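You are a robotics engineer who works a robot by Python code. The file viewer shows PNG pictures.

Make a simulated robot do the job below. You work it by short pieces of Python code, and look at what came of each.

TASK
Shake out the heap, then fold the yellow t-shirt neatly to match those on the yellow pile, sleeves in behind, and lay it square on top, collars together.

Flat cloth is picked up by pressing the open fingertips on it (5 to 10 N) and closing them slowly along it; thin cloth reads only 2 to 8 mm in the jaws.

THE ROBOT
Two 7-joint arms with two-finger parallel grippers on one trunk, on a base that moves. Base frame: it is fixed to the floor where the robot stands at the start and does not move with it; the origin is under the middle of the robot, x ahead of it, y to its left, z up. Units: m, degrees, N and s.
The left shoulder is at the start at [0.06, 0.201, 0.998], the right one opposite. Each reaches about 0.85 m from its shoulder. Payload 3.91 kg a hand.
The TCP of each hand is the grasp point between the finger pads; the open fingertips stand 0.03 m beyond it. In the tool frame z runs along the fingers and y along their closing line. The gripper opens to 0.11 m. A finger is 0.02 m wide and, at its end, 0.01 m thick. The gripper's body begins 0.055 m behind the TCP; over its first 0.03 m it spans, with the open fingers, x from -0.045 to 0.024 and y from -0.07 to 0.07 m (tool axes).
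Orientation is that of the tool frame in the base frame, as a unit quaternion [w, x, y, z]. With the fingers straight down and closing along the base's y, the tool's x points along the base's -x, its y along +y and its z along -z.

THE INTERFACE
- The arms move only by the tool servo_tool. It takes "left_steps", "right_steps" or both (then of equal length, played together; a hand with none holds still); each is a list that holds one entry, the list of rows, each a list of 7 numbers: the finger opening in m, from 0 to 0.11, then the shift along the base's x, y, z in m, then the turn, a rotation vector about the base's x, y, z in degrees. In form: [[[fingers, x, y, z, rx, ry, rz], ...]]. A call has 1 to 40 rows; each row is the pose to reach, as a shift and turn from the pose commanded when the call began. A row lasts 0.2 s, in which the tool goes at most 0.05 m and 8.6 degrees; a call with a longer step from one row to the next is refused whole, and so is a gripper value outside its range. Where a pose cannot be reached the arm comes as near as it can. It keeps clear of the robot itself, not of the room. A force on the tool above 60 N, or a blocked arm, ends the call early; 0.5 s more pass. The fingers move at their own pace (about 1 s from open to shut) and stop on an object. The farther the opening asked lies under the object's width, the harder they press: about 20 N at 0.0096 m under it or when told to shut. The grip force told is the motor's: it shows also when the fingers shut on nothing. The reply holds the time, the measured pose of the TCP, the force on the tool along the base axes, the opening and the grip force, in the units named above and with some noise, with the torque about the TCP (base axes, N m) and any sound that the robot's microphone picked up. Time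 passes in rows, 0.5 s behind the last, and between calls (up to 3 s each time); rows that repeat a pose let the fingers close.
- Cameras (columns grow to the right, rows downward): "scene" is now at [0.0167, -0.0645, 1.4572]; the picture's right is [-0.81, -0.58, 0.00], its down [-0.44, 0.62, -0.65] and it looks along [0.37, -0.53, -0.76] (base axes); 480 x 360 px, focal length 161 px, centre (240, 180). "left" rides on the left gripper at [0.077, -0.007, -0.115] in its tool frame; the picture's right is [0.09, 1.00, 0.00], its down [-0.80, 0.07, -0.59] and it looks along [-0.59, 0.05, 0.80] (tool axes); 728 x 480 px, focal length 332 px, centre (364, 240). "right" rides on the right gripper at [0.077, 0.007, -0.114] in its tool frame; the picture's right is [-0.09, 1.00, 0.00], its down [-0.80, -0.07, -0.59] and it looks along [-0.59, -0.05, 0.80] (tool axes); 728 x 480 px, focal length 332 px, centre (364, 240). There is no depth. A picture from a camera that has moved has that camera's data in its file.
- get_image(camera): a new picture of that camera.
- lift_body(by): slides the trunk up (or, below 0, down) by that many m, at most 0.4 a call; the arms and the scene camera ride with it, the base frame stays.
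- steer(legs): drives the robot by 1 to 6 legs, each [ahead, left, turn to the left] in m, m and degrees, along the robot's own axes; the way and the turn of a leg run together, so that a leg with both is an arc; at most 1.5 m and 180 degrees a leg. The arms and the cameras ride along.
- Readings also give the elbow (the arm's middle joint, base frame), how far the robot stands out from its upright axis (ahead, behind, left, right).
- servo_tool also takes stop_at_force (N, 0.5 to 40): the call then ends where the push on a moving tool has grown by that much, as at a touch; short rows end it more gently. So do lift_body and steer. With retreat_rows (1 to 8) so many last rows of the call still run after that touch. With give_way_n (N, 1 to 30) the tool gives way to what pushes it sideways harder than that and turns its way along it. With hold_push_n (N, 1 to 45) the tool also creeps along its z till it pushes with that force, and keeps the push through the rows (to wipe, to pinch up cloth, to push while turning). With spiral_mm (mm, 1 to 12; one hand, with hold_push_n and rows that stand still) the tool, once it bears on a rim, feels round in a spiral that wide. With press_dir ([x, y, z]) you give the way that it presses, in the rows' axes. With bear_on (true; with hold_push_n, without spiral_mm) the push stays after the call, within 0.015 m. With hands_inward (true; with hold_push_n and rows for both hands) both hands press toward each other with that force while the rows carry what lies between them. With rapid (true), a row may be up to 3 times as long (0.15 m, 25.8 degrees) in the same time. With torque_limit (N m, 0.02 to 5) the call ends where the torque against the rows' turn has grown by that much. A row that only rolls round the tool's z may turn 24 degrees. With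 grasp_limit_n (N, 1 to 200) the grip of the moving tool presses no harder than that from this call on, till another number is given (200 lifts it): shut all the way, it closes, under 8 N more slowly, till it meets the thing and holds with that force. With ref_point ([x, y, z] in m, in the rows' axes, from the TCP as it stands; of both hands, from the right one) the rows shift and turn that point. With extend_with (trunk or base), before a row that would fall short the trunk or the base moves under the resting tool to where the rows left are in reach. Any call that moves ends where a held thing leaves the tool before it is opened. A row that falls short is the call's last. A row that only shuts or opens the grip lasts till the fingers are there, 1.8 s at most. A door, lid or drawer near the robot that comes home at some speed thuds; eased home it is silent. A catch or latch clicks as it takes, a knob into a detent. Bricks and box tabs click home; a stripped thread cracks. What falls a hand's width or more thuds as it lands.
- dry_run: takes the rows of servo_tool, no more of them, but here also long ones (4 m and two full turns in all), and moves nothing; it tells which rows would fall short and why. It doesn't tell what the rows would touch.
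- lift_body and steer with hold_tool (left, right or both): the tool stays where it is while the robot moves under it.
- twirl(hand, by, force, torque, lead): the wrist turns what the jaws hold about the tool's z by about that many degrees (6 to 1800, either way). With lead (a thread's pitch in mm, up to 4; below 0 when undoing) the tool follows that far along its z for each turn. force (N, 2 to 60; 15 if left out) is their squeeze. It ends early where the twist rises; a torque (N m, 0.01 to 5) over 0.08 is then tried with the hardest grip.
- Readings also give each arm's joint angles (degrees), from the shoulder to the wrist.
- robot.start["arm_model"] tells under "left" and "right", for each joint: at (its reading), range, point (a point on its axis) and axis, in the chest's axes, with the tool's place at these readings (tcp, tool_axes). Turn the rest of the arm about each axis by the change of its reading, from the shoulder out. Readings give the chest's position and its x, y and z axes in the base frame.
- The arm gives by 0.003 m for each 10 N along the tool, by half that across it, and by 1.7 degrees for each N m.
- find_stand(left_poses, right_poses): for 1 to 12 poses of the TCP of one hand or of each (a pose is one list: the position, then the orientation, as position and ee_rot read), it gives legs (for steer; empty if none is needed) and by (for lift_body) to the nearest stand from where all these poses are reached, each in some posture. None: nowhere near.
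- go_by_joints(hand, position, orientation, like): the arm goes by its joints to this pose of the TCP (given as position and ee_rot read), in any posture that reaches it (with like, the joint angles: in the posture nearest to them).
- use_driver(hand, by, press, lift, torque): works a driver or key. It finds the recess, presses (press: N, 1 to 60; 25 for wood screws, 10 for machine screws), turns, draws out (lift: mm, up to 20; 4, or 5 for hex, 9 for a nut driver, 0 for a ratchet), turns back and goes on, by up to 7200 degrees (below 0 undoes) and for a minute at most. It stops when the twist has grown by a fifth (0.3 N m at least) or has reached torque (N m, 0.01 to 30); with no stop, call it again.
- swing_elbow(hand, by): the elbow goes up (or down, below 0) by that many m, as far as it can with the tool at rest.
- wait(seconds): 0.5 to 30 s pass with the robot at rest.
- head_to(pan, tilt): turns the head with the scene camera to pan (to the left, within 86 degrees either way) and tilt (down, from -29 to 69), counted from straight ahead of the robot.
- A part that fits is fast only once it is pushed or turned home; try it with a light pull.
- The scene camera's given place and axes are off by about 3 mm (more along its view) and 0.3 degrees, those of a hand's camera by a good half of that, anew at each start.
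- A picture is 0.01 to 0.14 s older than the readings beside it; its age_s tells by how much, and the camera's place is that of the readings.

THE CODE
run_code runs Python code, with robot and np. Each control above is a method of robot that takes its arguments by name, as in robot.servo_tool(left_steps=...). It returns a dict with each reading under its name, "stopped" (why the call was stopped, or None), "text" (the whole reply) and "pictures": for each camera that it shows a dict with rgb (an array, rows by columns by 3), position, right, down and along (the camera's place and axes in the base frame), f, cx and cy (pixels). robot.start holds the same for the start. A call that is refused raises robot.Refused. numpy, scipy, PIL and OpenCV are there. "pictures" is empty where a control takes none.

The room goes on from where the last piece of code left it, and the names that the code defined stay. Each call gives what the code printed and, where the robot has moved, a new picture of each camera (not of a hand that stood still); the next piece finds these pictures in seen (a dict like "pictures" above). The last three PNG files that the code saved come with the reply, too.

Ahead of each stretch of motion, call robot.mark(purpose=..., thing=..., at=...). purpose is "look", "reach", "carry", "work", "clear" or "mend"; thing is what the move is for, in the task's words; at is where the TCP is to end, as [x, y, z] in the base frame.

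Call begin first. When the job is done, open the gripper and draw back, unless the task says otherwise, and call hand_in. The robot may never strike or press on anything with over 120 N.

Request:
begin()

```text
The code runs in /workdir/runs/start0.
t: 0.0
left_position: [0.4415, -0.0626, 1.0679]
left_ee_rot: [0.0, 0.0, 1.0, 0.001]
left_contact_force: [0.0, 0.0, 0.0]
left_wrist_torque: [0.0, 0.0, 0.0]
left_finger_gap: 0.1099
left_grip_force: 0.1
left_joint angles: [-45.3, 39.2, -6.0, 68.4, -11.5, 85.8, 42.4]
left_elbow: [0.21, 0.148, 1.296]
right_position: [0.2986, -0.419, 1.1165]
right_ee_rot: [0.0, 0.0, 1.0, 0.001]
right_contact_force: [0.0, 0.0, 0.0]
right_wrist_torque: [0.0, 0.0, 0.0]
right_finger_gap: 0.1099
right_grip_force: 0.0
right_joint angles: [24.5, -9.3, 2.7, 90.9, -18.1, 90.5, -23.3]
right_elbow: [0.01, -0.295, 1.3199]
trunk travel left (down, up): [-0.442, 0.148]
robot x, y, heading: [0.0018, -0.0043, -0.1]
stands out: [0.49, 0.29, 0.3, 0.49]
chest position: [0.0013, -0.0011, 0.9982]
chest axes: [[1.0, 0.0, -0.0013], [0.0, 1.0, 0.0011], [0.0013, -0.0011, 1.0]]
head pan, tilt: [-54.5, 49.7]
at 0 s; pictures: scene, right, left
```

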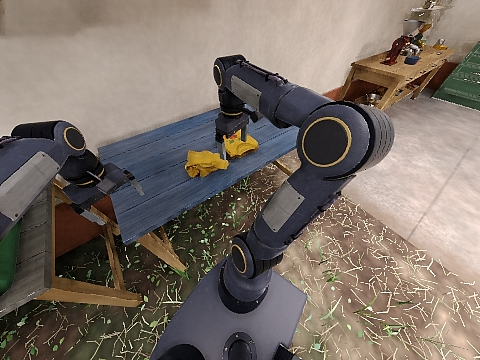

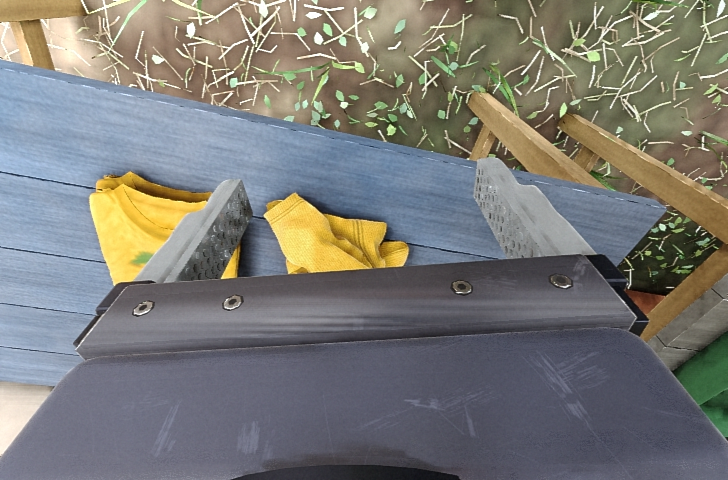

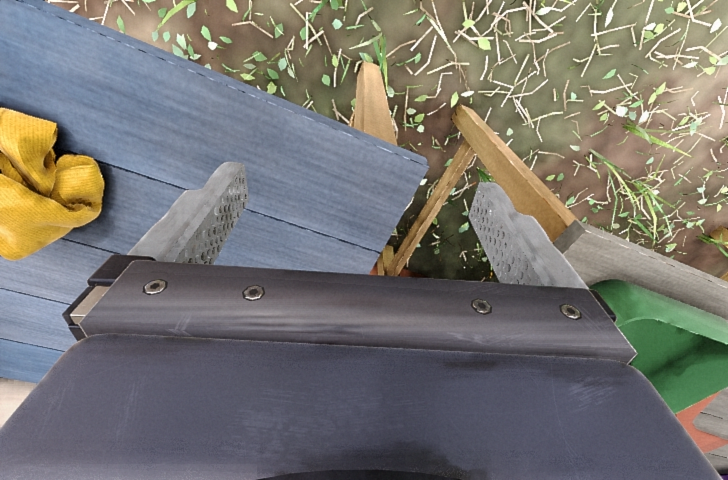

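```python
import numpy as np, cv2
from PIL import Image
print(robot.start.keys())
P=robot.start['pictures']
for k,p in P.items():
    print(k,{a:(np.round(b,4) if a!='rgb' else b.shape) for a,b in p.items()})
def save(p,name,box=None,s=2):
    im=Image.fromarray(p['rgb'] if isinstance(p,dict) else p)
    if box: im=im.crop(box)
    im=im.resize((int(im.width*s),int(im.height*s)),Image.LANCZOS); im.save(name)
save(P['scene'],'a.png',(80,60,340,280),4)
print(robot.start['arm_model'])
print(robot.start['text'])
```

```text
dict_keys(['stopped', 'text', 't', 'left_position', 'left_ee_rot', 'left_contact_force', 'left_wrist_torque', 'left_finger_gap', 'left_grip_force', 'left_joint angles', 'left_elbow', 'right_position', 'right_ee_rot', 'right_contact_force', 'right_wrist_torque', 'right_finger_gap', 'right_grip_force', 'right_joint angles', 'right_elbow', 'trunk travel left (down, up)', 'robot x, y, heading', 'stands out', 'chest position', 'chest axes', 'head pan, tilt', 'pictures', 'arm_model'])
scene {'position': array([ 0.0167, -0.0645,  1.4572]), 'right': array([-8.141e-01, -5.808e-01,  4.000e-04]), 'down': array([-0.4435,  0.6213, -0.646 ]), 'along': array([ 0.3749, -0.5261, -0.7634]), 'f': np.float64(161.2), 'cx': np.float64(240.0), 'cy': np.float64(180.0), 'age_s': np.float64(0.043), 'rgb': (360, 480, 3)}
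right {'position': array([ 0.2216, -0.4131,  1.2311]), 'right': array([0.0873, 0.9961, 0.002 ]), 'down': array([ 0.8011, -0.0714,  0.5944]), 'along': array([ 0.5923, -0.0503, -0.8042]), 'f': np.float64(332.5), 'cx': np.float64(364.0), 'cy': np.float64(240.0), 'age_s': np.float64(0.045), 'rgb': (480, 728, 3)}
left {'position': array([ 0.3648, -0.0685,  1.1818]), 'right': array([-0.0878,  0.9962,  0.0024]), 'down': array([0.8009, 0.0692, 0.5948]), 'along': array([ 0.5923,  0.0541, -0.8039]), 'f': np.float64(332.5), 'cx': np.float64(364.0), 'cy': np.float64(240.0), 'age_s': np.float64(0.037), 'rgb': (480, 728, 3)}
{'left': {'at': [-45.32, 39.23, -5.96, 68.36, -11.48, 85.82, 42.39], 'range': [[-129.0, 129.0], [-84.0, 118.0], [-147.0, 147.0], [2.0, 152.0], [-164.0, 164.0], [-115.0, 115.0], [-172.0, 172.0]], 'point': [[0.0589, 0.1471, -0.151], [0.0587, 0.2025, 0.0001], [0.1037, 0.1867, 0.0896], [0.2087, 0.1498, 0.2984], [0.2822, 0.0826, 0.2913], [0.4384, -0.0602, 0.2762], [0.4385, -0.0602, 0.2062]], 'axis': [[-0.0012, 0.3439, 0.939], [0.7113, 0.6603, -0.2409], [-0.4436, 0.1559, -0.8826], [0.6508, 0.733, -0.1977], [-0.7363, 0.6729, 0.071], [0.6747, 0.7381, 0.0008], [-0.0019, 0.0006, 1.0]], 'slides': [False, False, False, False, False, False, False], 'tcp': [0.4388, -0.0603, 0.0712], 'tool_axes': [[-1.0, 0.0006, -0.0019], [0.0006, 1.0, -0.0006], [0.0019, -0.0006, -1.0]]}, 'right': {'at': [24.5, -9.27, 2.66, 90.95, -18.13, 90.53, -23.28], 'range': [[-129.0, 129.0], [-84.0, 118.0], [-147.0, 147.0], [2.0, 152.0], [-164.0, 164.0], [-115.0, 115.0], [-172.0, 172.0]], 'point': [[0.0589, -0.1453, -0.1507], [0.0587, -0.2003, 0.0005], [0.0438, -0.2282, 0.0969], [0.0088, -0.2932, 0.3217], [0.1005, -0.3326, 0.3228], [0.2954, -0.4164, 0.3252], [0.2955, -0.4165, 0.2552]], 'axis': [[0.0012, 0.3419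, -0.9397], [0.4143, 0.8551, 0.3116], [-0.1478, -0.2747, 0.9501], [0.3722, 0.8746, 0.3107], [0.9187, -0.3949, 0.0113], [0.395, 0.9187, -0.0004], [0.0017, -0.0012, -1.0]], 'slides': [False, False, False, False, False, False, False], 'tcp': [0.2958, -0.4166, 0.1202], 'tool_axes': [[-1.0, -0.0003, -0.0017], [-0.0003, 1.0, -0.0012], [0.0017, -0.0012, -1.0]]}}
t: 0.0
left_position: [0.4415, -0.0626, 1.0679]
left_ee_rot: [0.0, 0.0, 1.0, 0.001]
left_contact_force: [0.0, 0.0, 0.0]
left_wrist_torque: [0.0, 0.0, 0.0]
left_finger_gap: 0.1099
left_grip_force: 0.1
left_joint angles: [-45.3, 39.2, -6.0, 68.4, -11.5, 85.8, 42.4]
left_elbow: [0.21, 0.148, 1.296]
right_position: [0.2986, -0.419, 1.1165]
right_ee_rot: [0.0, 0.0, 1.0, 0.001]
right_contact_force: [0.0, 0.0, 0.0]
right_wrist_torque: [0.0, 0.0, 0.0]
right_finger_gap: 0.1099
right_grip_force: 0.0
right_joint angles: [24.5, -9.3, 2.7, 90.9, -18.1, 90.5, -23.3]
right_elbow: [0.01, -0.295, 1.3199]
trunk travel left (down, up): [-0.442, 0.148]
robot x, y, heading: [0.0018, -0.0043, -0.1]
stands out: [0.49, 0.29, 0.3, 0.49]
chest position: [0.0013, -0.0011, 0.9982]
chest axes: [[1.0, 0.0, -0.0013], [0.0, 1.0, 0.0011], [0.0013, -0.0011, 1.0]]
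head pan, tilt: [-54.5, 49.7]
at 0 s; pictures: a.png
```

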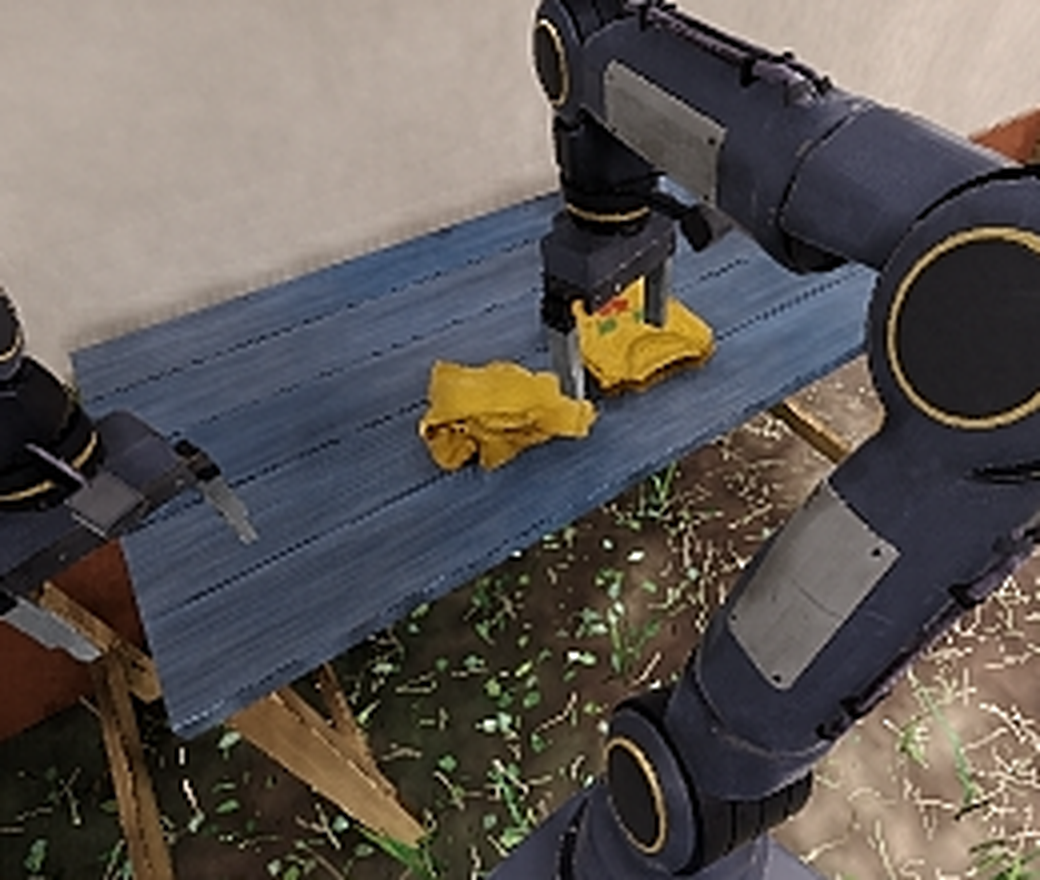

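```python
def ray(p,u,v):
    d=np.array(p['along'])+np.array(p['right'])*(u-p['cx'])/p['f']+np.array(p['down'])*(v-p['cy'])/p['f']
    return np.array(p['position']),d/np.linalg.norm(d)
def tri(obs):
    A=np.zeros((3,3));b=np.zeros(3)
    for p,u,v in obs:
        o,d=ray(p,u,v);M=np.eye(3)-np.outer(d,d);A+=M;b+=M@o
    x=np.linalg.solve(A,b)
    return x,[np.linalg.norm(np.cross(x-ray(p,u,v)[0],ray(p,u,v)[1])) for p,u,v in obs]
def onz(p,u,v,z):
    o,d=ray(p,u,v);return o+d*(z-o[2])/d[2]
def proj(p,X):
    X=np.asarray(X,float)-p['position'];z=X@p['along']
    return np.stack([p['cx']+p['f']*(X@p['right'])/z,p['cy']+p['f']*(X@p['down'])/z],-1)
print(tri([(P['scene'],124,244),(P['right'],667,206),(P['left'],427,158)]))
print(tri([(P['right'],667,206),(P['left'],427,158)]))
z=tri([(P['scene'],124,244),(P['right'],667,206),(P['left'],427,158)])[0][2]
for n,(c,u,v) in dict(fl=('scene',98,148.5),edge=('scene',296,149),back=('scene',219,108),heap=('scene',205,163),pile=('scene',241,146),e2=('right',0,61),e3=('left',70,0)).items():
    print(n,onz(P[c],u,v,z))
def ortho(p,z,x0,x1,y0,y1,res=0.001):
    # picture up = +x, picture right = -y
    xs=np.arange(x1,x0,-res);ys=np.arange(y1,y0,-res)
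    X,Y=np.meshgrid(xs,ys,indexing='ij');W=np.stack([X,Y,np.full_like(X,z)],-1)
    uv=proj(p,W).astype(np.float32)
    return cv2.remap(p['rgb'],uv[...,0],uv[...,1],cv2.INTER_CUBIC)
save(ortho(P['scene'],z,-0.2,1.2,-1.6,0.3,0.002),'a.png',s=1)
save(ortho(P['right'],z,-0.2,1.2,-1.6,0.3,0.002),'b.png',s=1)
save(ortho(P['left'],z,-0.2,1.2,-1.6,0.3,0.002),'c.png',s=1)
```

```text
(array([0.51983628, 0.02352022, 0.79743207]), [np.float64(0.003650833979691047), np.float64(0.0018222300692031707), np.float64(0.001977550099923684)])
(array([0.51884307, 0.02317283, 0.79563775]), [np.float64(0.0003483858074636651), np.float64(0.0003483858074636734)])
fl [ 1.2365372  -0.20512759  0.79743207]
edge [ 0.19983068 -0.93934544  0.79743207]
back [ 0.96004933 -1.07577804  0.79743207]
heap [ 0.58449885 -0.50618975  0.79743207]
pile [ 0.50419719 -0.75961786  0.79743207]
e2 [ 0.24680296 -0.83750738  0.79743207]
e3 [ 0.39337529 -0.34127674  0.79743207]
at 0 s; pictures: a.png, b.png, c.png
```

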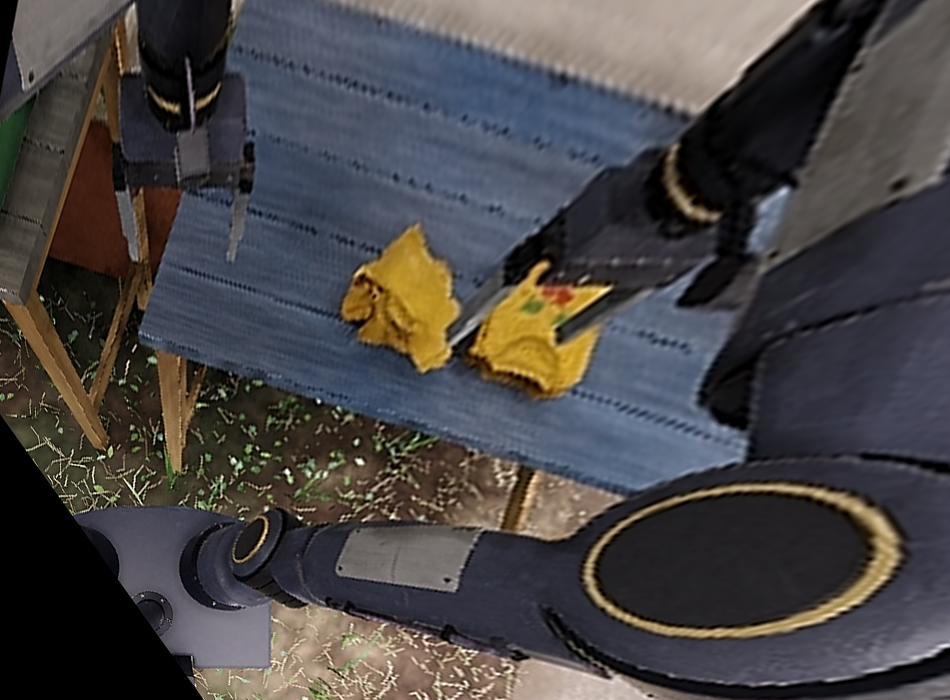

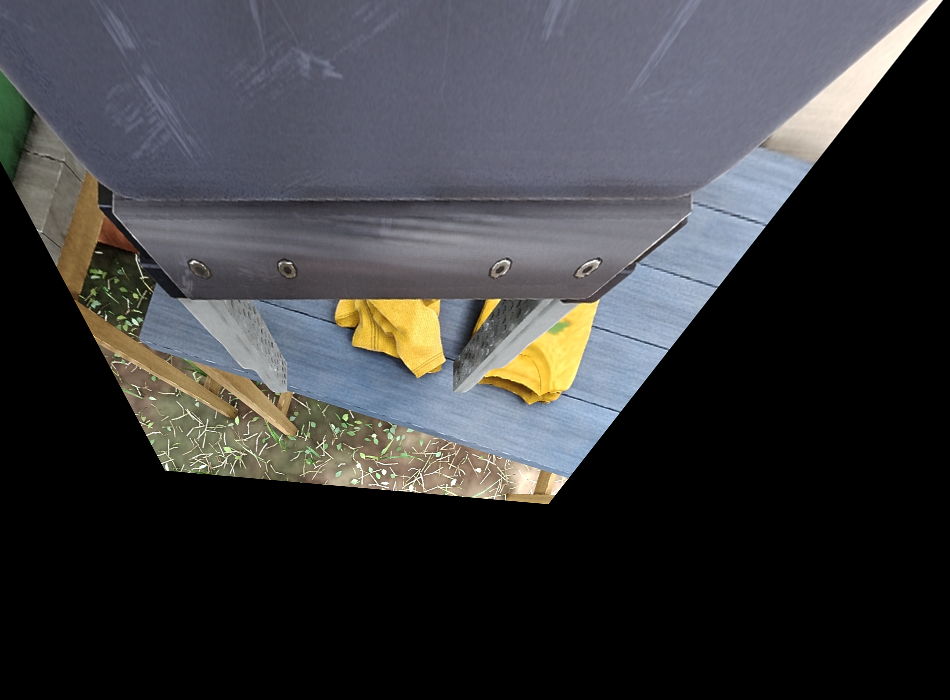

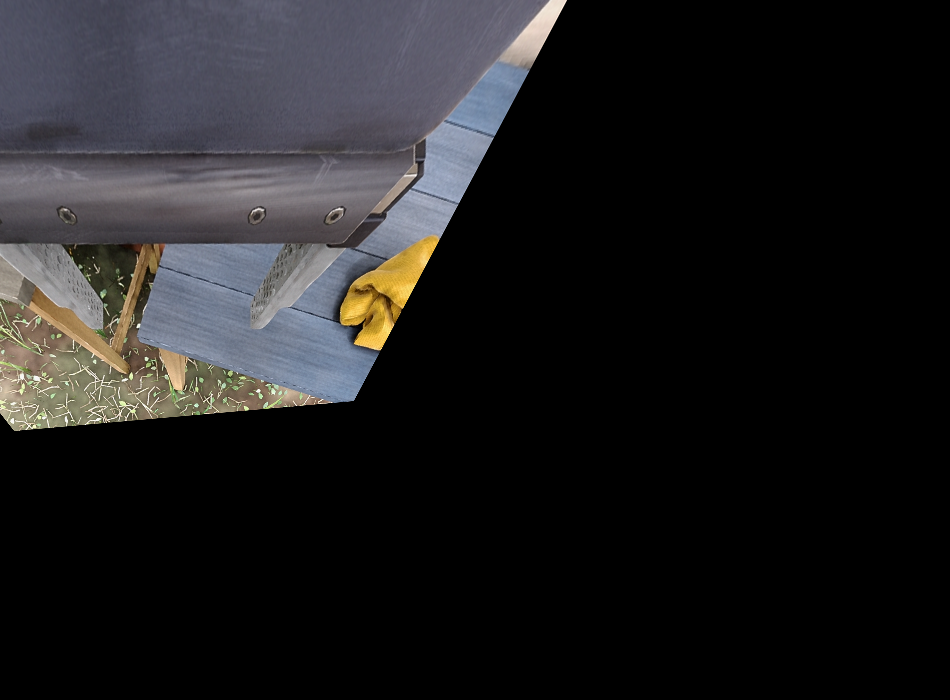

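```python
ZT=0.796
pts=[onz(P['right'],u,v,ZT) for u,v in [(0,61),(200,103),(440,155),(667,206)]]+[onz(P['left'],u,v,ZT) for u,v in [(70,0),(427,158)]]
pts=np.array(pts);print(pts)
c=pts.mean(0);_,_,vt=np.linalg.svd(pts-c);d=vt[0]*np.sign(vt[0][1]);print(d,np.degrees(np.arctan2(d[1],d[0]))-90)
TH=np.arctan2(d[1],d[0])-np.pi/2
U=np.array([np.cos(TH),np.sin(TH),0]);V=np.array([-np.sin(TH),np.cos(TH),0]);Z=np.array([0,0,1.]);O=np.array([0.519,0.023,0])
def T(X):
    X=np.asarray(X,float)-O;return np.stack([X@U,X@V,X[...,2]],-1)
def B(t):
    t=np.asarray(t,float);return O+t[...,0:1]*U+t[...,1:2]*V+t[...,2:3]*Z
print('foot',T(onz(P['left'],368,63,0)),T(onz(P['scene'],186,272,0)),T(onz(P['right'],480,94,0)))
print('other table foot',T(onz(P['left'],460,106,0)),T(onz(P['scene'],140,300,0)))
print('robot',T([0,0,0]))
save(P['scene'],'a.png',None,3)
save(P['right'],'b.png',(60,140,440,300),3)
save(P['left'],'c.png',(0,80,200,280),4)
```

```text
[[ 0.24688618 -0.83890887  0.796     ]
 [ 0.31240876 -0.62532236  0.796     ]
 [ 0.4071055  -0.32403416  0.796     ]
 [ 0.51897521  0.02278993  0.796     ]
 [ 0.39348175 -0.34229304  0.796     ]
 [ 0.51834685  0.02318081  0.796     ]]
[3.01351233e-01 9.53513206e-01 9.15729528e-32] -17.538779411764835
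foot [ 0.03708214 -0.0518904   0.        ] [ 0.02260873 -0.05350971  0.        ] [ 0.0321734  -0.04868327  0.        ]
other table foot [0.03720847 0.28876648 0.        ] [0.05652175 0.29043706 0.        ]
robot [-0.48794228 -0.17833209  0.        ]
at 0 s; pictures: a.png, b.png, c.png
```

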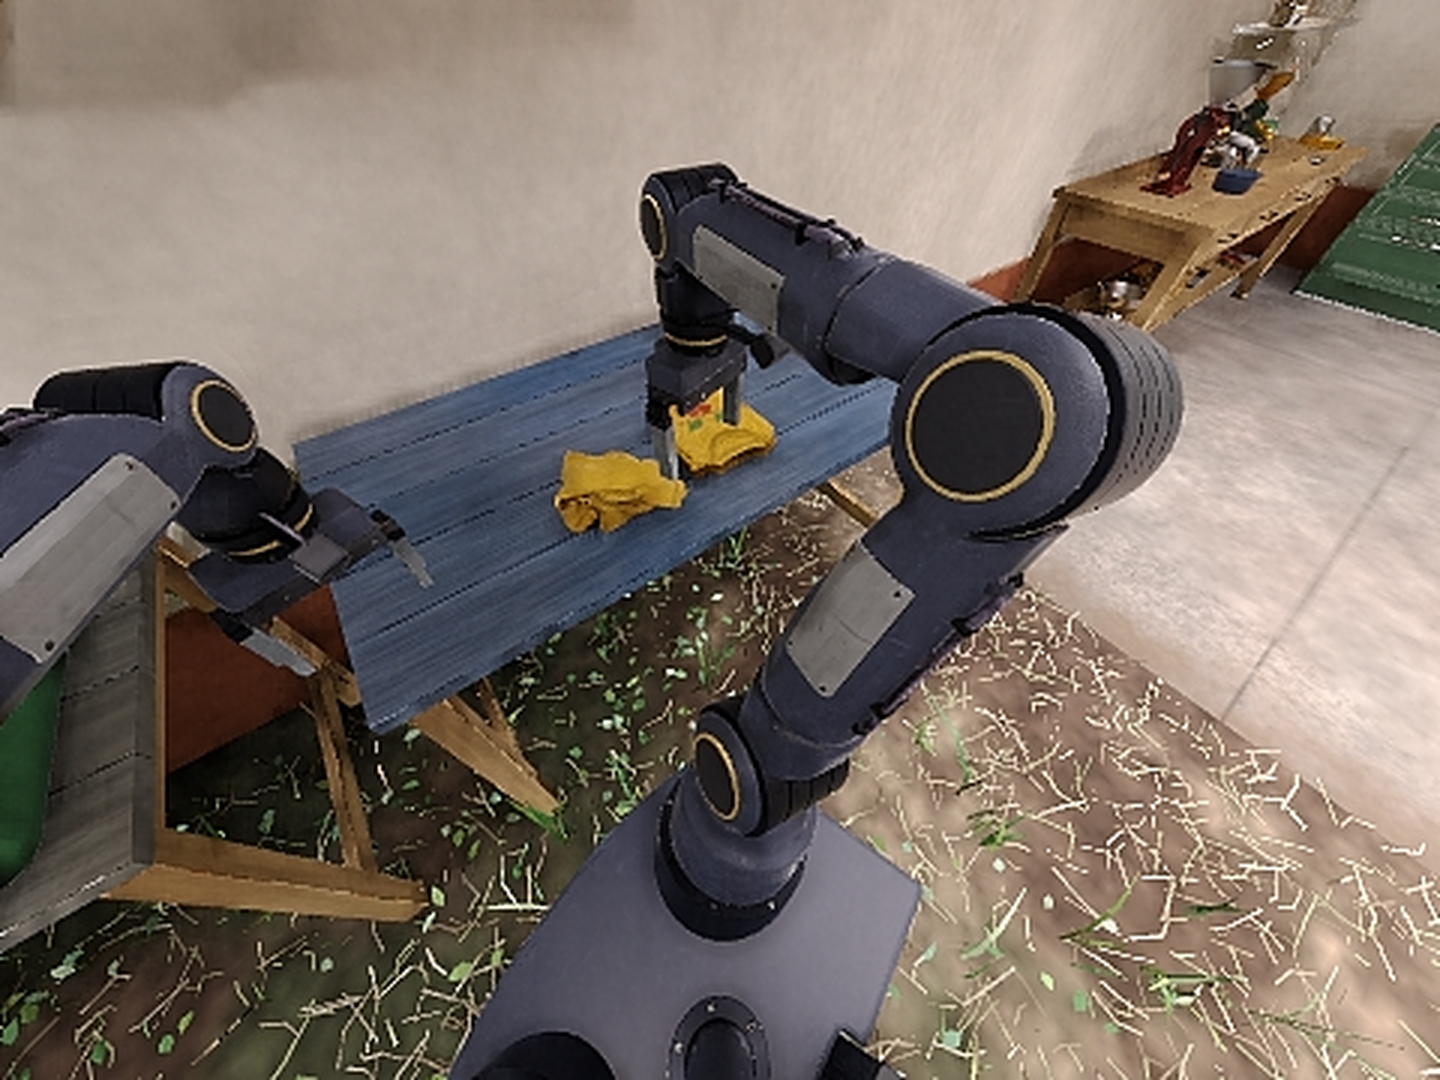

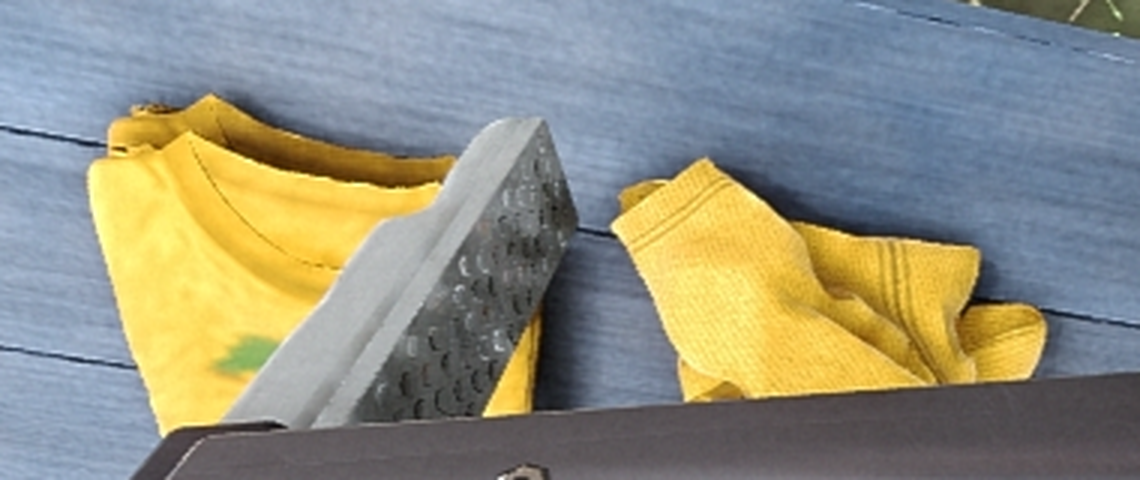

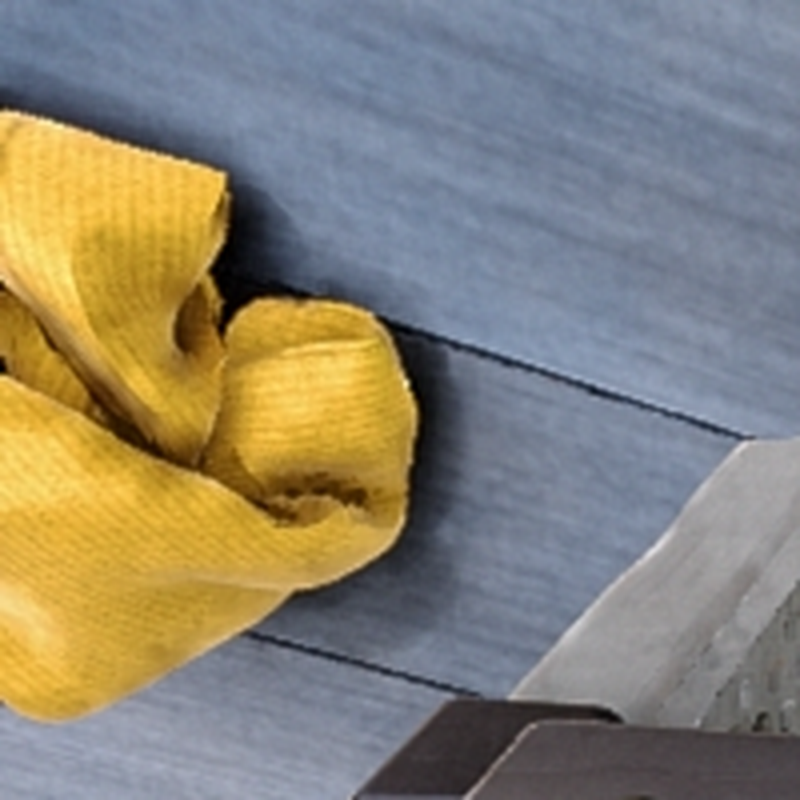

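```python
def show(r,keys=None):
    print('t',r['t'],'stopped',r['stopped'])
    for h in('left','right'):
        if h+'_position' in r:
            print(h,'T',np.round(T(r[h+'_position']),4),'q',r[h+'_ee_rot'],'F',r[h+'_contact_force'],'gap',r[h+'_finger_gap'],'gf',r[h+'_grip_force'],'j',r[h+'_joint angles'],'elb',np.round(T(r[h+'_elbow']),3))
tgt=B([-0.32,-0.42,0]);dd=tgt[:2]-np.array([0.0018,-0.0043]);a=TH/2
v=np.array([[np.cos(a),np.sin(a)],[-np.sin(a),np.cos(a)]])@dd
robot.mark(purpose='reach',thing='heap',at=list(B([0.12,-0.48,1.2])))
r=robot.steer(legs=[[float(v[0]),float(v[1]),float(np.degrees(TH))+0.1]]);print(r['text'])
r=robot.lift_body(by=0.13);show(r)
r=robot.head_to(pan=0,tilt=55);print(r['text'])
print(T(list(r['robot x, y, heading'][:2])+[0]))
```

```text
t: 2.4
left_position: [0.486, -0.4675, 1.0678]
left_ee_rot: [-0.001, 0.152, 0.988, 0.002]
left_contact_force: [-0.1, 0.2, 0.0]
left_wrist_torque: [-0.03, -0.02, 0.01]
left_finger_gap: 0.1099
left_grip_force: 0.1
left_joint angles: [-45.3, 39.3, -6.0, 68.2, -11.5, 86.0, 42.4]
left_elbow: [0.329, -0.197, 1.296]
right_position: [0.2431, -0.7653, 1.1162]
right_ee_rot: [-0.001, 0.151, 0.988, 0.001]
right_contact_force: [0.0, 0.1, 0.1]
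right_wrist_torque: [0.0, -0.01, 0.0]
right_finger_gap: 0.1099
right_grip_force: 0.2
right_joint angles: [24.5, -9.1, 2.6, 90.8, -18.1, 90.6, -23.3]
right_elbow: [0.006, -0.56, 1.319]
trunk travel left (down, up): [-0.442, 0.148]
robot x, y, heading: [0.0812, -0.2758, -17.5]
stands out: [0.5, 0.29, 0.3, 0.49]
chest position: [0.0842, -0.2771, 0.9982]
chest axes: [[0.9542, -0.2992, -0.0014], [0.2992, 0.9542, 0.0013], [0.0009, -0.0017, 1.0]]
head pan, tilt: [-54.5, 49.7]
t 4.5 stopped None
left T [ 0.1165 -0.4774  1.1972] q [-0.001, 0.151, 0.988, 0.002] F [-0.2, 0.0, 0.4] gap 0.1099 gf 0.0 j [-45.2, 39.3, -5.8, 68.3, -11.5, 85.9, 42.4] elb [-0.115 -0.267  1.426]
right T [-0.025  -0.8349  1.2459] q [-0.002, 0.151, 0.988, 0.001] F [0.1, 0.0, 0.0] gap 0.1099 gf 0.1 j [24.6, -9.0, 2.7, 90.8, -18.1, 90.6, -23.3] elb [-0.313 -0.711  1.449]
t: 6.1
left_position: [0.486, -0.4673, 1.1978]
left_ee_rot: [-0.001, 0.151, 0.988, 0.001]
left_contact_force: [-0.2, 0.0, 0.1]
left_wrist_torque: [0.02, -0.05, -0.01]
left_finger_gap: 0.1099
left_grip_force: 0.1
left_joint angles: [-45.2, 39.3, -5.8, 68.3, -11.5, 86.0, 42.4]
left_elbow: [0.329, -0.197, 1.426]
right_position: [0.2433, -0.7653, 1.2464]
right_ee_rot: [-0.001, 0.151, 0.988, 0.001]
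right_contact_force: [0.0, -0.1, 0.2]
right_wrist_torque: [0.02, -0.01, 0.0]
right_finger_gap: 0.1099
right_grip_force: 0.0
right_joint angles: [24.6, -9.1, 2.7, 90.8, -18.1, 90.6, -23.3]
right_elbow: [0.006, -0.56, 1.449]
trunk travel left (down, up): [-0.572, 0.018]
robot x, y, heading: [0.0811, -0.2758, -17.5]
stands out: [0.5, 0.29, 0.3, 0.49]
chest position: [0.0843, -0.2771, 1.1279]
chest axes: [[0.9542, -0.2991, -0.0013], [0.2991, 0.9542, 0.001], [0.0009, -0.0014, 1.0]]
head pan, tilt: [-0.1, 55.0]
[-0.32749968 -0.41687145  0.        ]
at 6 s; pictures: scene, right, left
```

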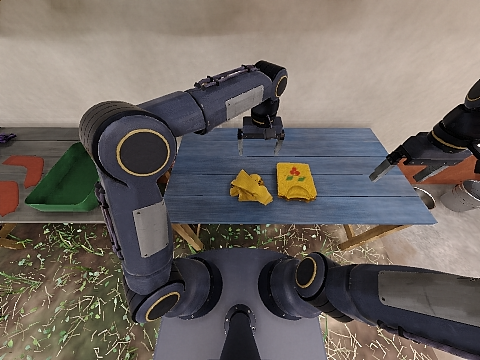

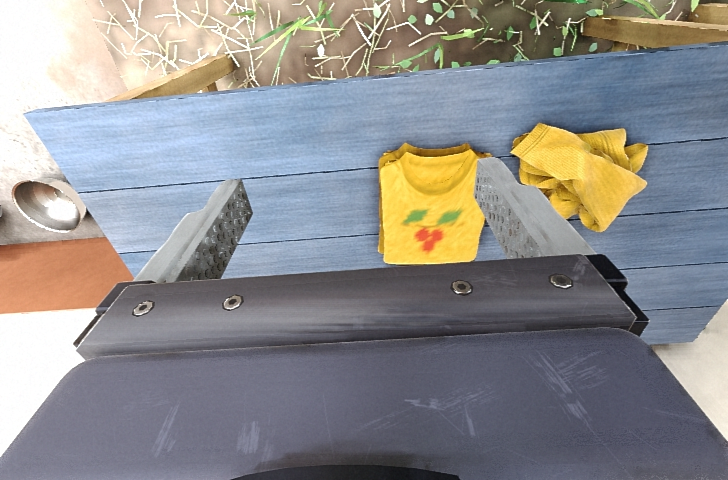

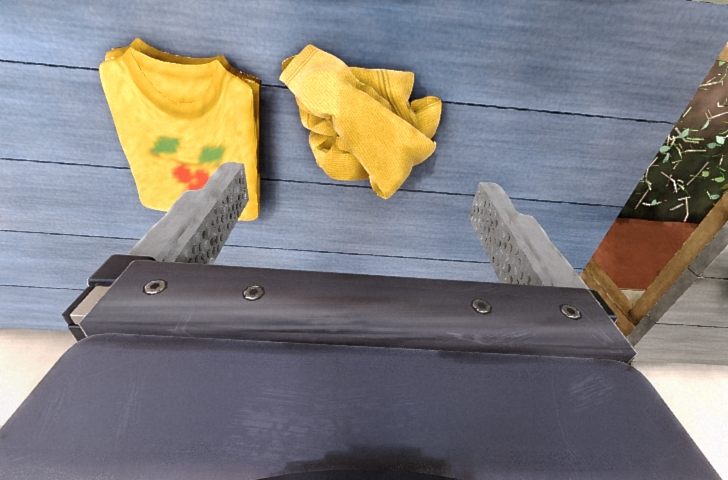

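```python
def orthoT(p,z,u0,u1,v0,v1,res=0.0005,grid=0.05):
    us=np.arange(u1,u0,-res);vs=np.arange(v1,v0,-res)
    A,Bb=np.meshgrid(us,vs,indexing='ij');W=B(np.stack([A,Bb,np.full_like(A,z)],-1))
    uv=proj(p,W).astype(np.float32)
    im=cv2.remap(p['rgb'],uv[...,0],uv[...,1],cv2.INTER_CUBIC)
    if grid:
        for u in np.arange(np.ceil(u0/grid)*grid,u1,grid):
            y=int(round((u1-u)/res));cv2.putText(im,'%.2f'%u,(2,y+4),0,0.45,(255,255,255),1,cv2.LINE_AA)
            for v in np.arange(np.ceil(v0/grid)*grid,v1,grid):
                x=int(round((v1-v)/res));cv2.drawMarker(im,(x,y),(255,0,255),cv2.MARKER_CROSS,7,1)
        for v in np.arange(np.ceil(v0/grid)*grid,v1,grid):
            x=int(round((v1-v)/res));cv2.putText(im,'%.2f'%v,(x-22,14),0,0.45,(255,255,255),1,cv2.LINE_AA)
    return im
S0={k:robot.get_image(camera=k)['pictures'][k] for k in('scene','left','right')}
save(orthoT(S0['left'],0.82,0.05,0.42,-0.92,-0.3),'a.png',s=1)
save(orthoT(S0['right'],0.82,0.05,0.42,-0.92,-0.3),'b.png',s=1)
save(S0['left'],'c.png',(265,30,455,210),6)
print(T(onz(S0['right'],24,113,ZT)))
```

```text
[ 0.00632651 -1.39731666  0.796     ]
at 6 s; pictures: a.png, b.png, c.png
```

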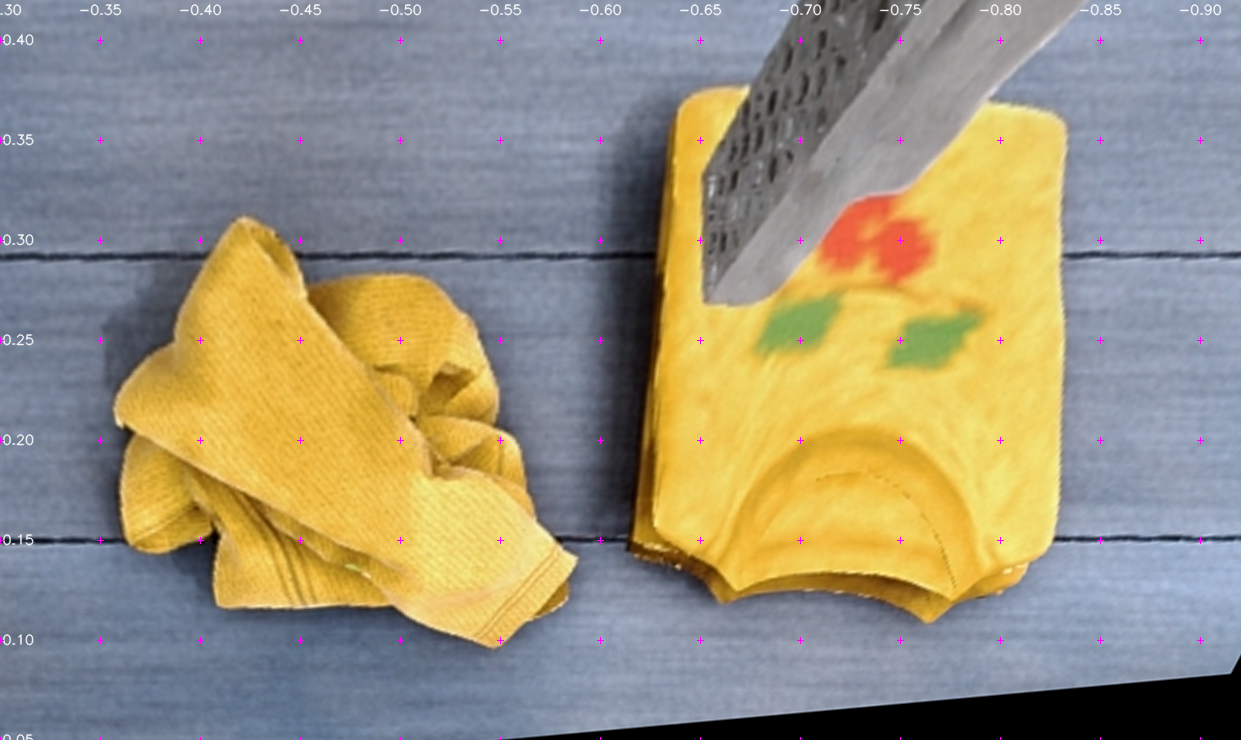

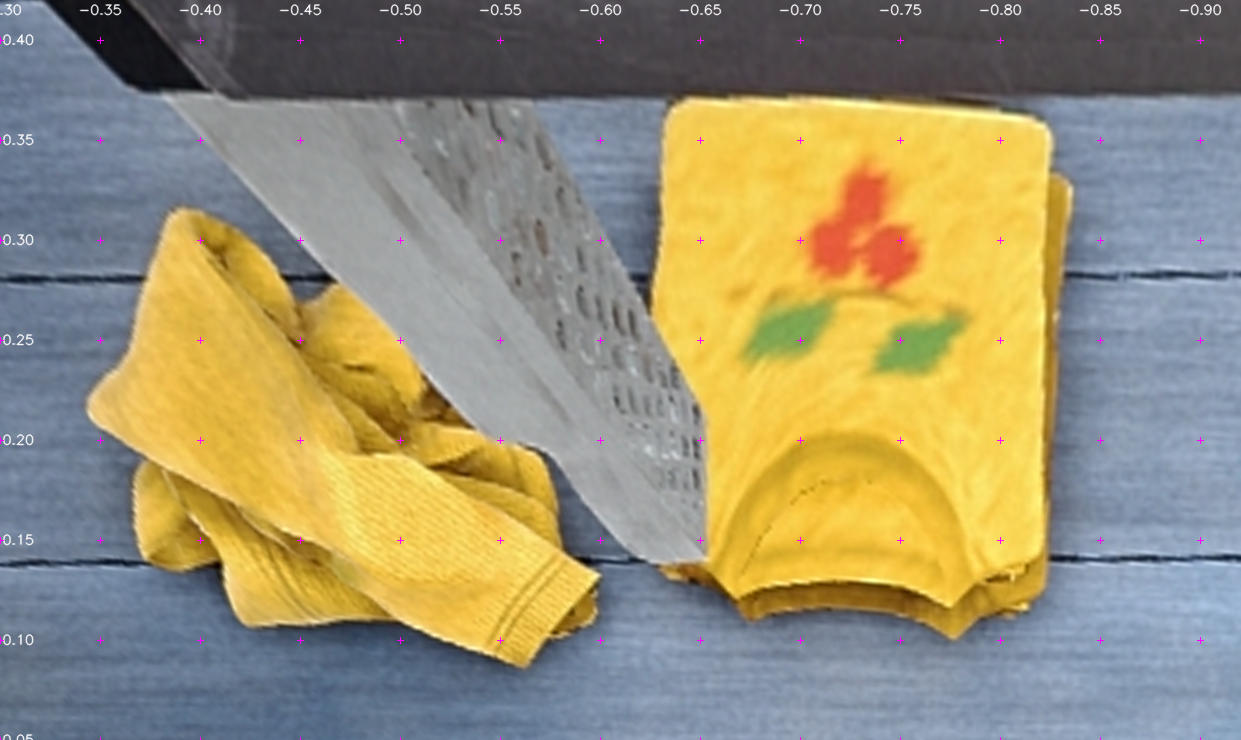

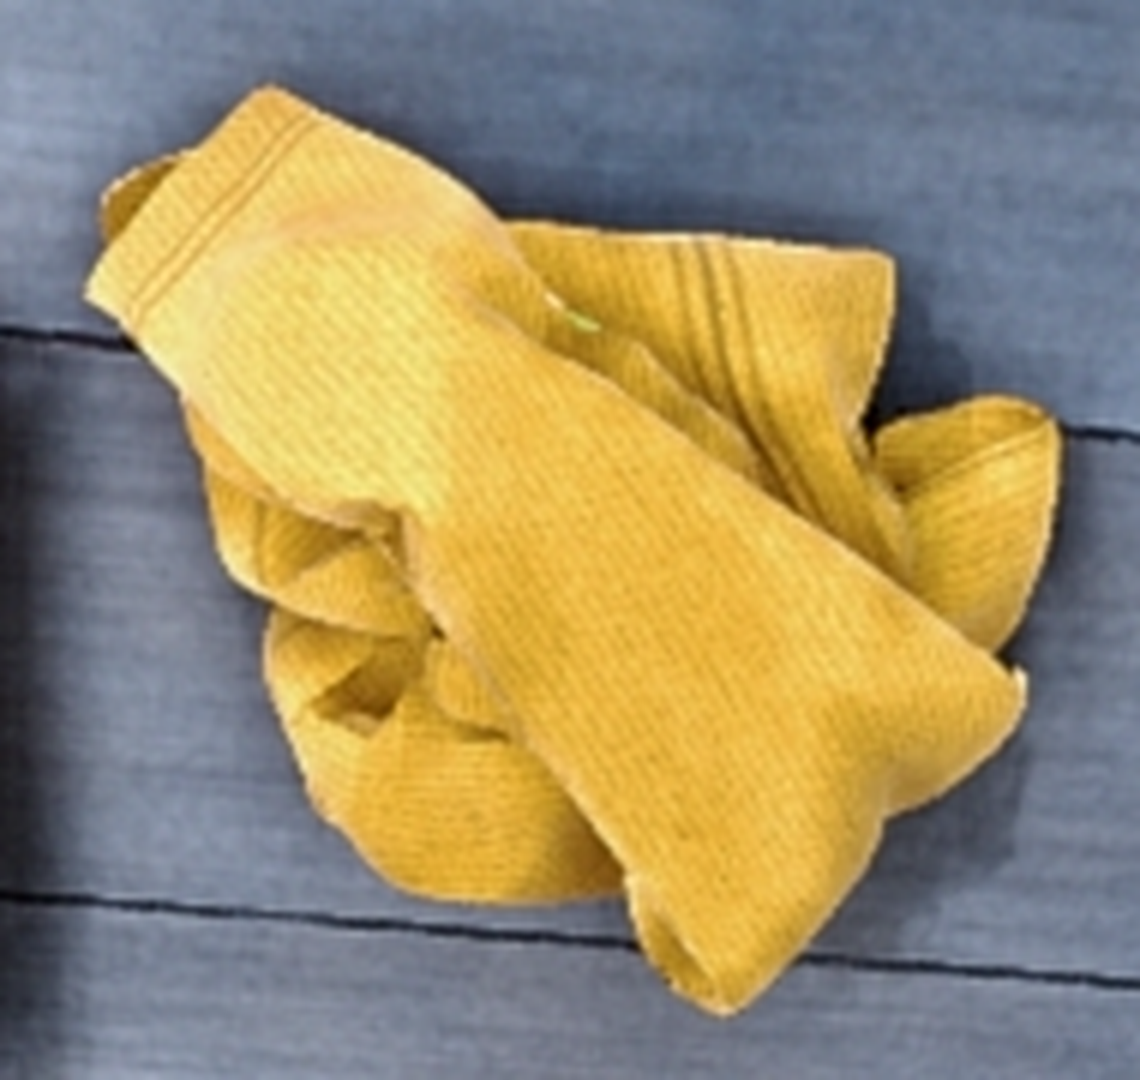

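```python
def avg(cam,n=6):
    ps=[robot.get_image(camera=cam)['pictures'][cam] for _ in range(n)]
    p=dict(ps[-1]);p['rgb']=np.mean([q['rgb'].astype(float) for q in ps],0).round().astype(np.uint8);return p
def zoom(p,box,s,name=None,step=20):
    im=np.array(Image.fromarray(p['rgb']).crop(box).resize((int((box[2]-box[0])*s),int((box[3]-box[1])*s)),Image.LANCZOS))
    for x in range(-(-box[0]//step)*step,box[2],step):
        X=int((x-box[0]+.5)*s);cv2.putText(im,str(x),(X-14,12),0,0.42,(255,255,255),1,cv2.LINE_AA)
        for y in range(-(-box[1]//step)*step,box[3],step):
            cv2.drawMarker(im,(X,int((y-box[1]+.5)*s)),(255,0,255),cv2.MARKER_CROSS,6,1)
    for y in range(-(-box[1]//step)*step,box[3],step):
        cv2.putText(im,str(y),(0,int((y-box[1]+.5)*s)+4),0,0.42,(255,255,255),1,cv2.LINE_AA)
    if name: Image.fromarray(im).save(name)
    return im
S0={k:avg(k) for k in('scene','left','right')}
zoom(S0['left'],(90,25,455,230),4,'a.png')
zoom(S0['right'],(365,110,660,275),5,'b.png')
zoom(P['right'],(250,180,420,290),7,'c.png')
```

```text
at 6 s; pictures: a.png, b.png, c.png
```

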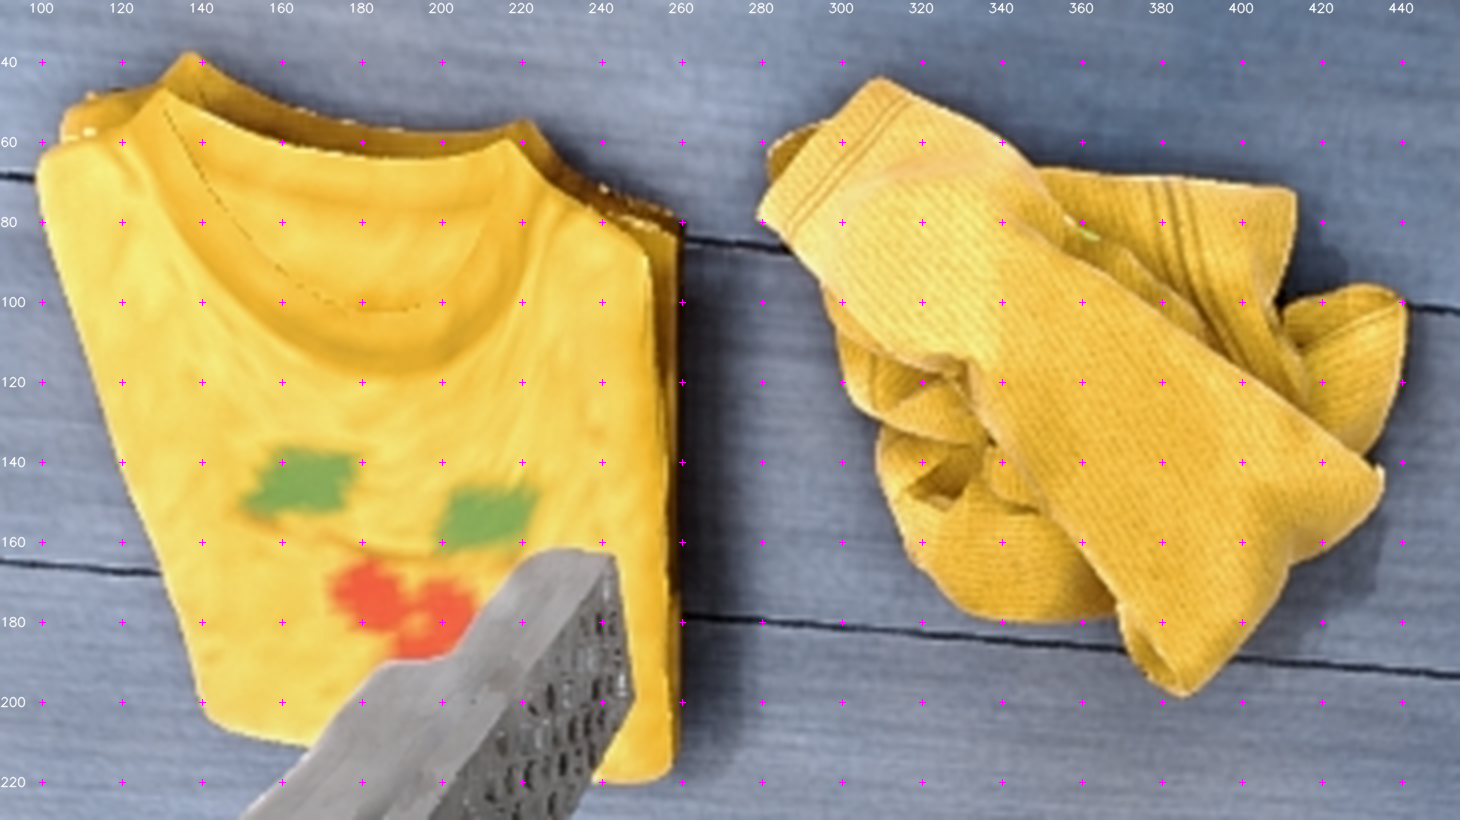

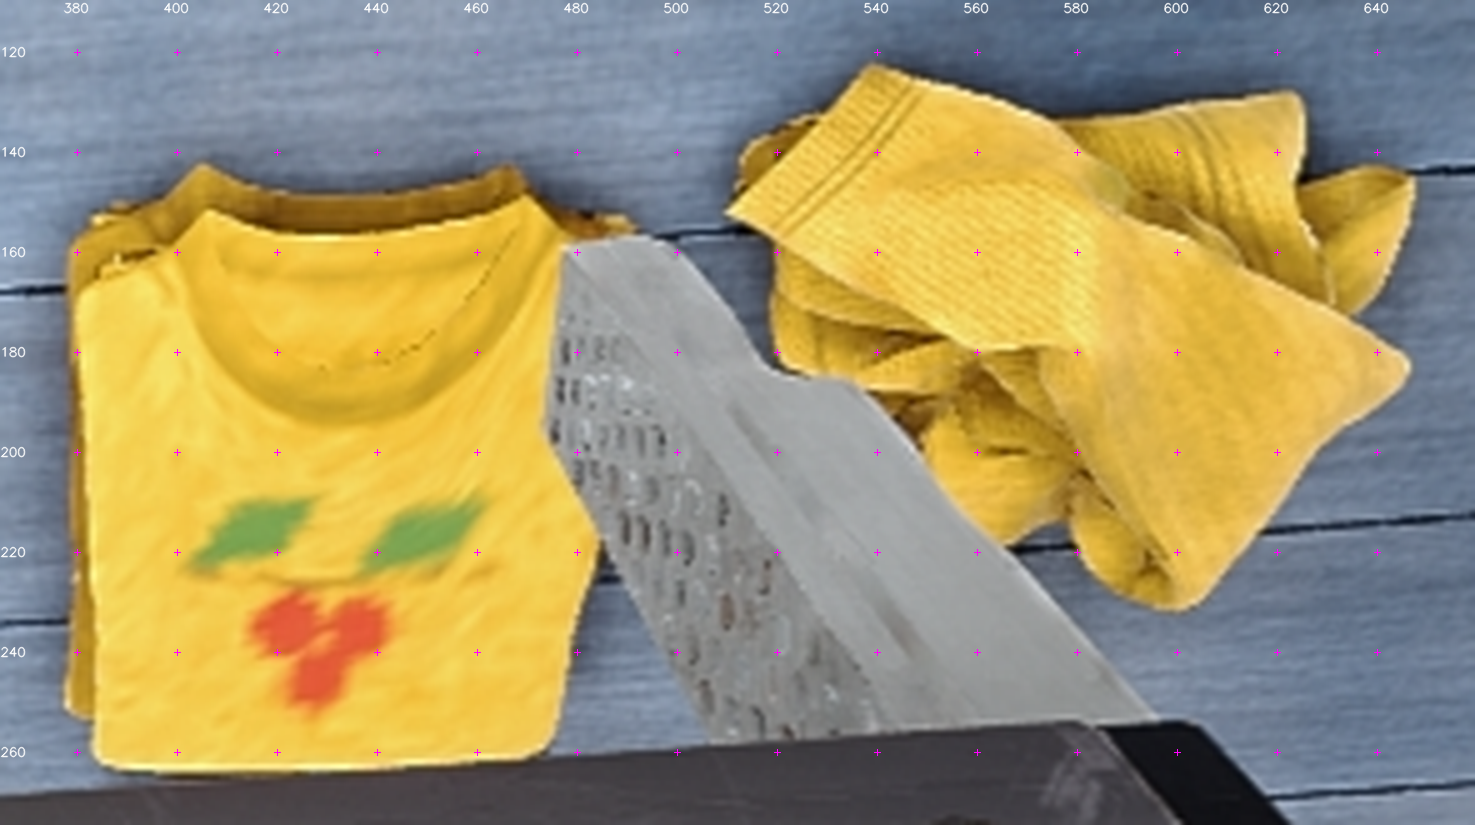

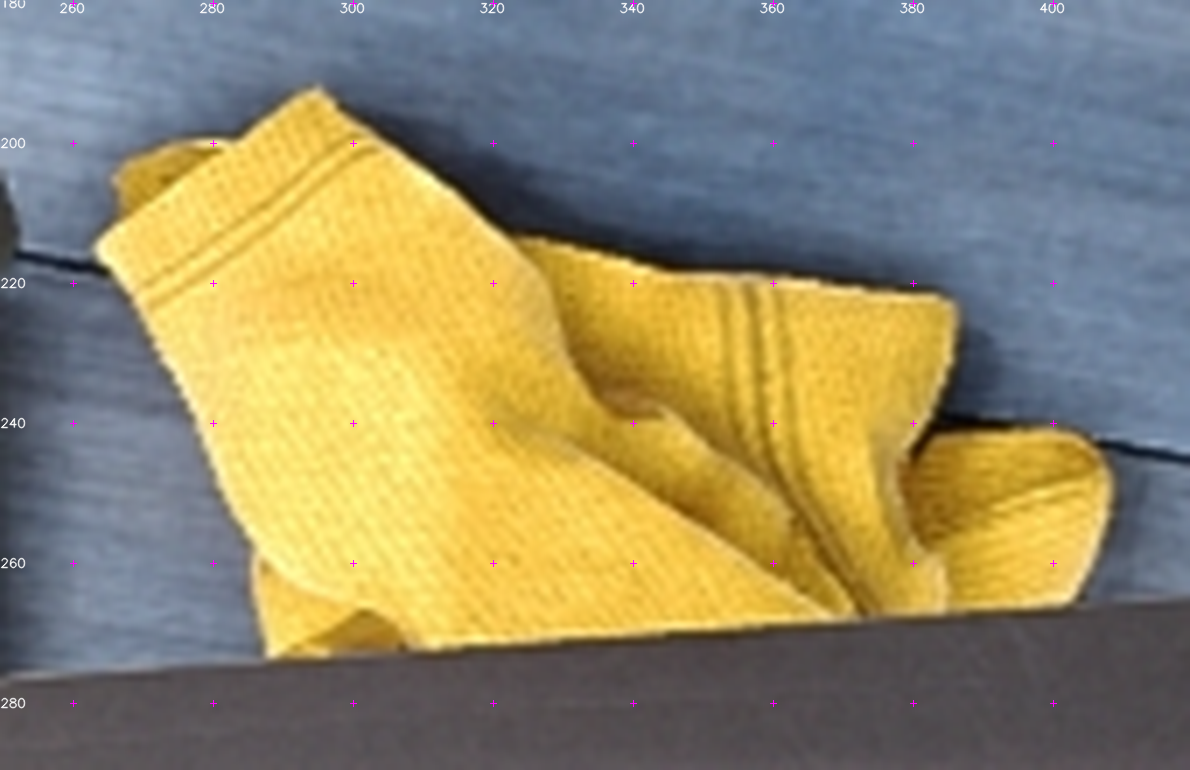

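```python
L,R=S0['left'],S0['right']
for n,(a,b) in dict(A=((309.5,44),(539,122.5)),Bp=((278.5,78),(510,151.5)),notch=((333,114),(572,179)),far=((385,198),(600,231)),lefttip=((435,143),(646,183)),slv=((413,72),(624,128)),st=((381,69),(602,131)),
  col1=((131,47),(406,151.5)),col2=((216.5,59.5),(470,149)),lcol1=((137,37.5),(405,142.5)),lcol2=((220.5,54.5),(466,142.5)),leaf1=((165,145),(415,216)),leaf2=((212,154),(449,217)),farR=((141,204),(384,261)),nearR=((99,64),(380,167))).items():
    x,e=tri([(L,*a),(R,*b)]);print(n,np.round(T(x),4),np.round(e,4))
x,e=tri([(L,309.5,44),(R,539,122.5),(P['right'],295,192)]);print(T(x),e)
x,e=tri([(L,278.5,78),(R,510,151.5),(P['right'],263,215)]);print(T(x),e)
```

```text
A [ 0.0974 -0.5494  0.7944] [0.002 0.002]
Bp [ 0.1419 -0.592   0.8013] [0.002 0.002]
notch [ 0.1672 -0.5109  0.8676] [0.0001 0.0001]
far [ 0.2842 -0.4268  0.8628] [0.0023 0.0023]
lefttip [ 0.2017 -0.3636  0.8407] [0.0008 0.0008]
slv [ 0.1183 -0.4048  0.7966] [0.002 0.002]
st [ 0.1154 -0.4507  0.8114] [0.0028 0.0028]
col1 [ 0.119  -0.7752  0.8182] [0.0016 0.0016]
col2 [ 0.1234 -0.6678  0.8195] [0.0017 0.0017]
lcol1 [ 0.1101 -0.7749  0.7996] [0.0016 0.0016]
lcol2 [ 0.1203 -0.6694  0.7976] [0.0019 0.0019]
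leaf1 [ 0.2441 -0.7604  0.8276] [0.0017 0.0017]
leaf2 [ 0.2541 -0.695   0.8239] [0.0014 0.0014]
farR [ 0.3491 -0.8246  0.8299] [0.0024 0.0024]
nearR [ 0.142  -0.8209  0.8218] [0.0019 0.0019]
[ 0.09683325 -0.55083193  0.79717664] [np.float64(0.0023687195863084463), np.float64(0.002409347749745261), np.float64(0.001909153136857639)]
[ 0.14113301 -0.5932857   0.80496611] [np.float64(0.002353584289788747), np.float64(0.0026752608391646024), np.float64(0.0020208746094542538)]
at 6 s; pictures: none, as the robot has not moved
```

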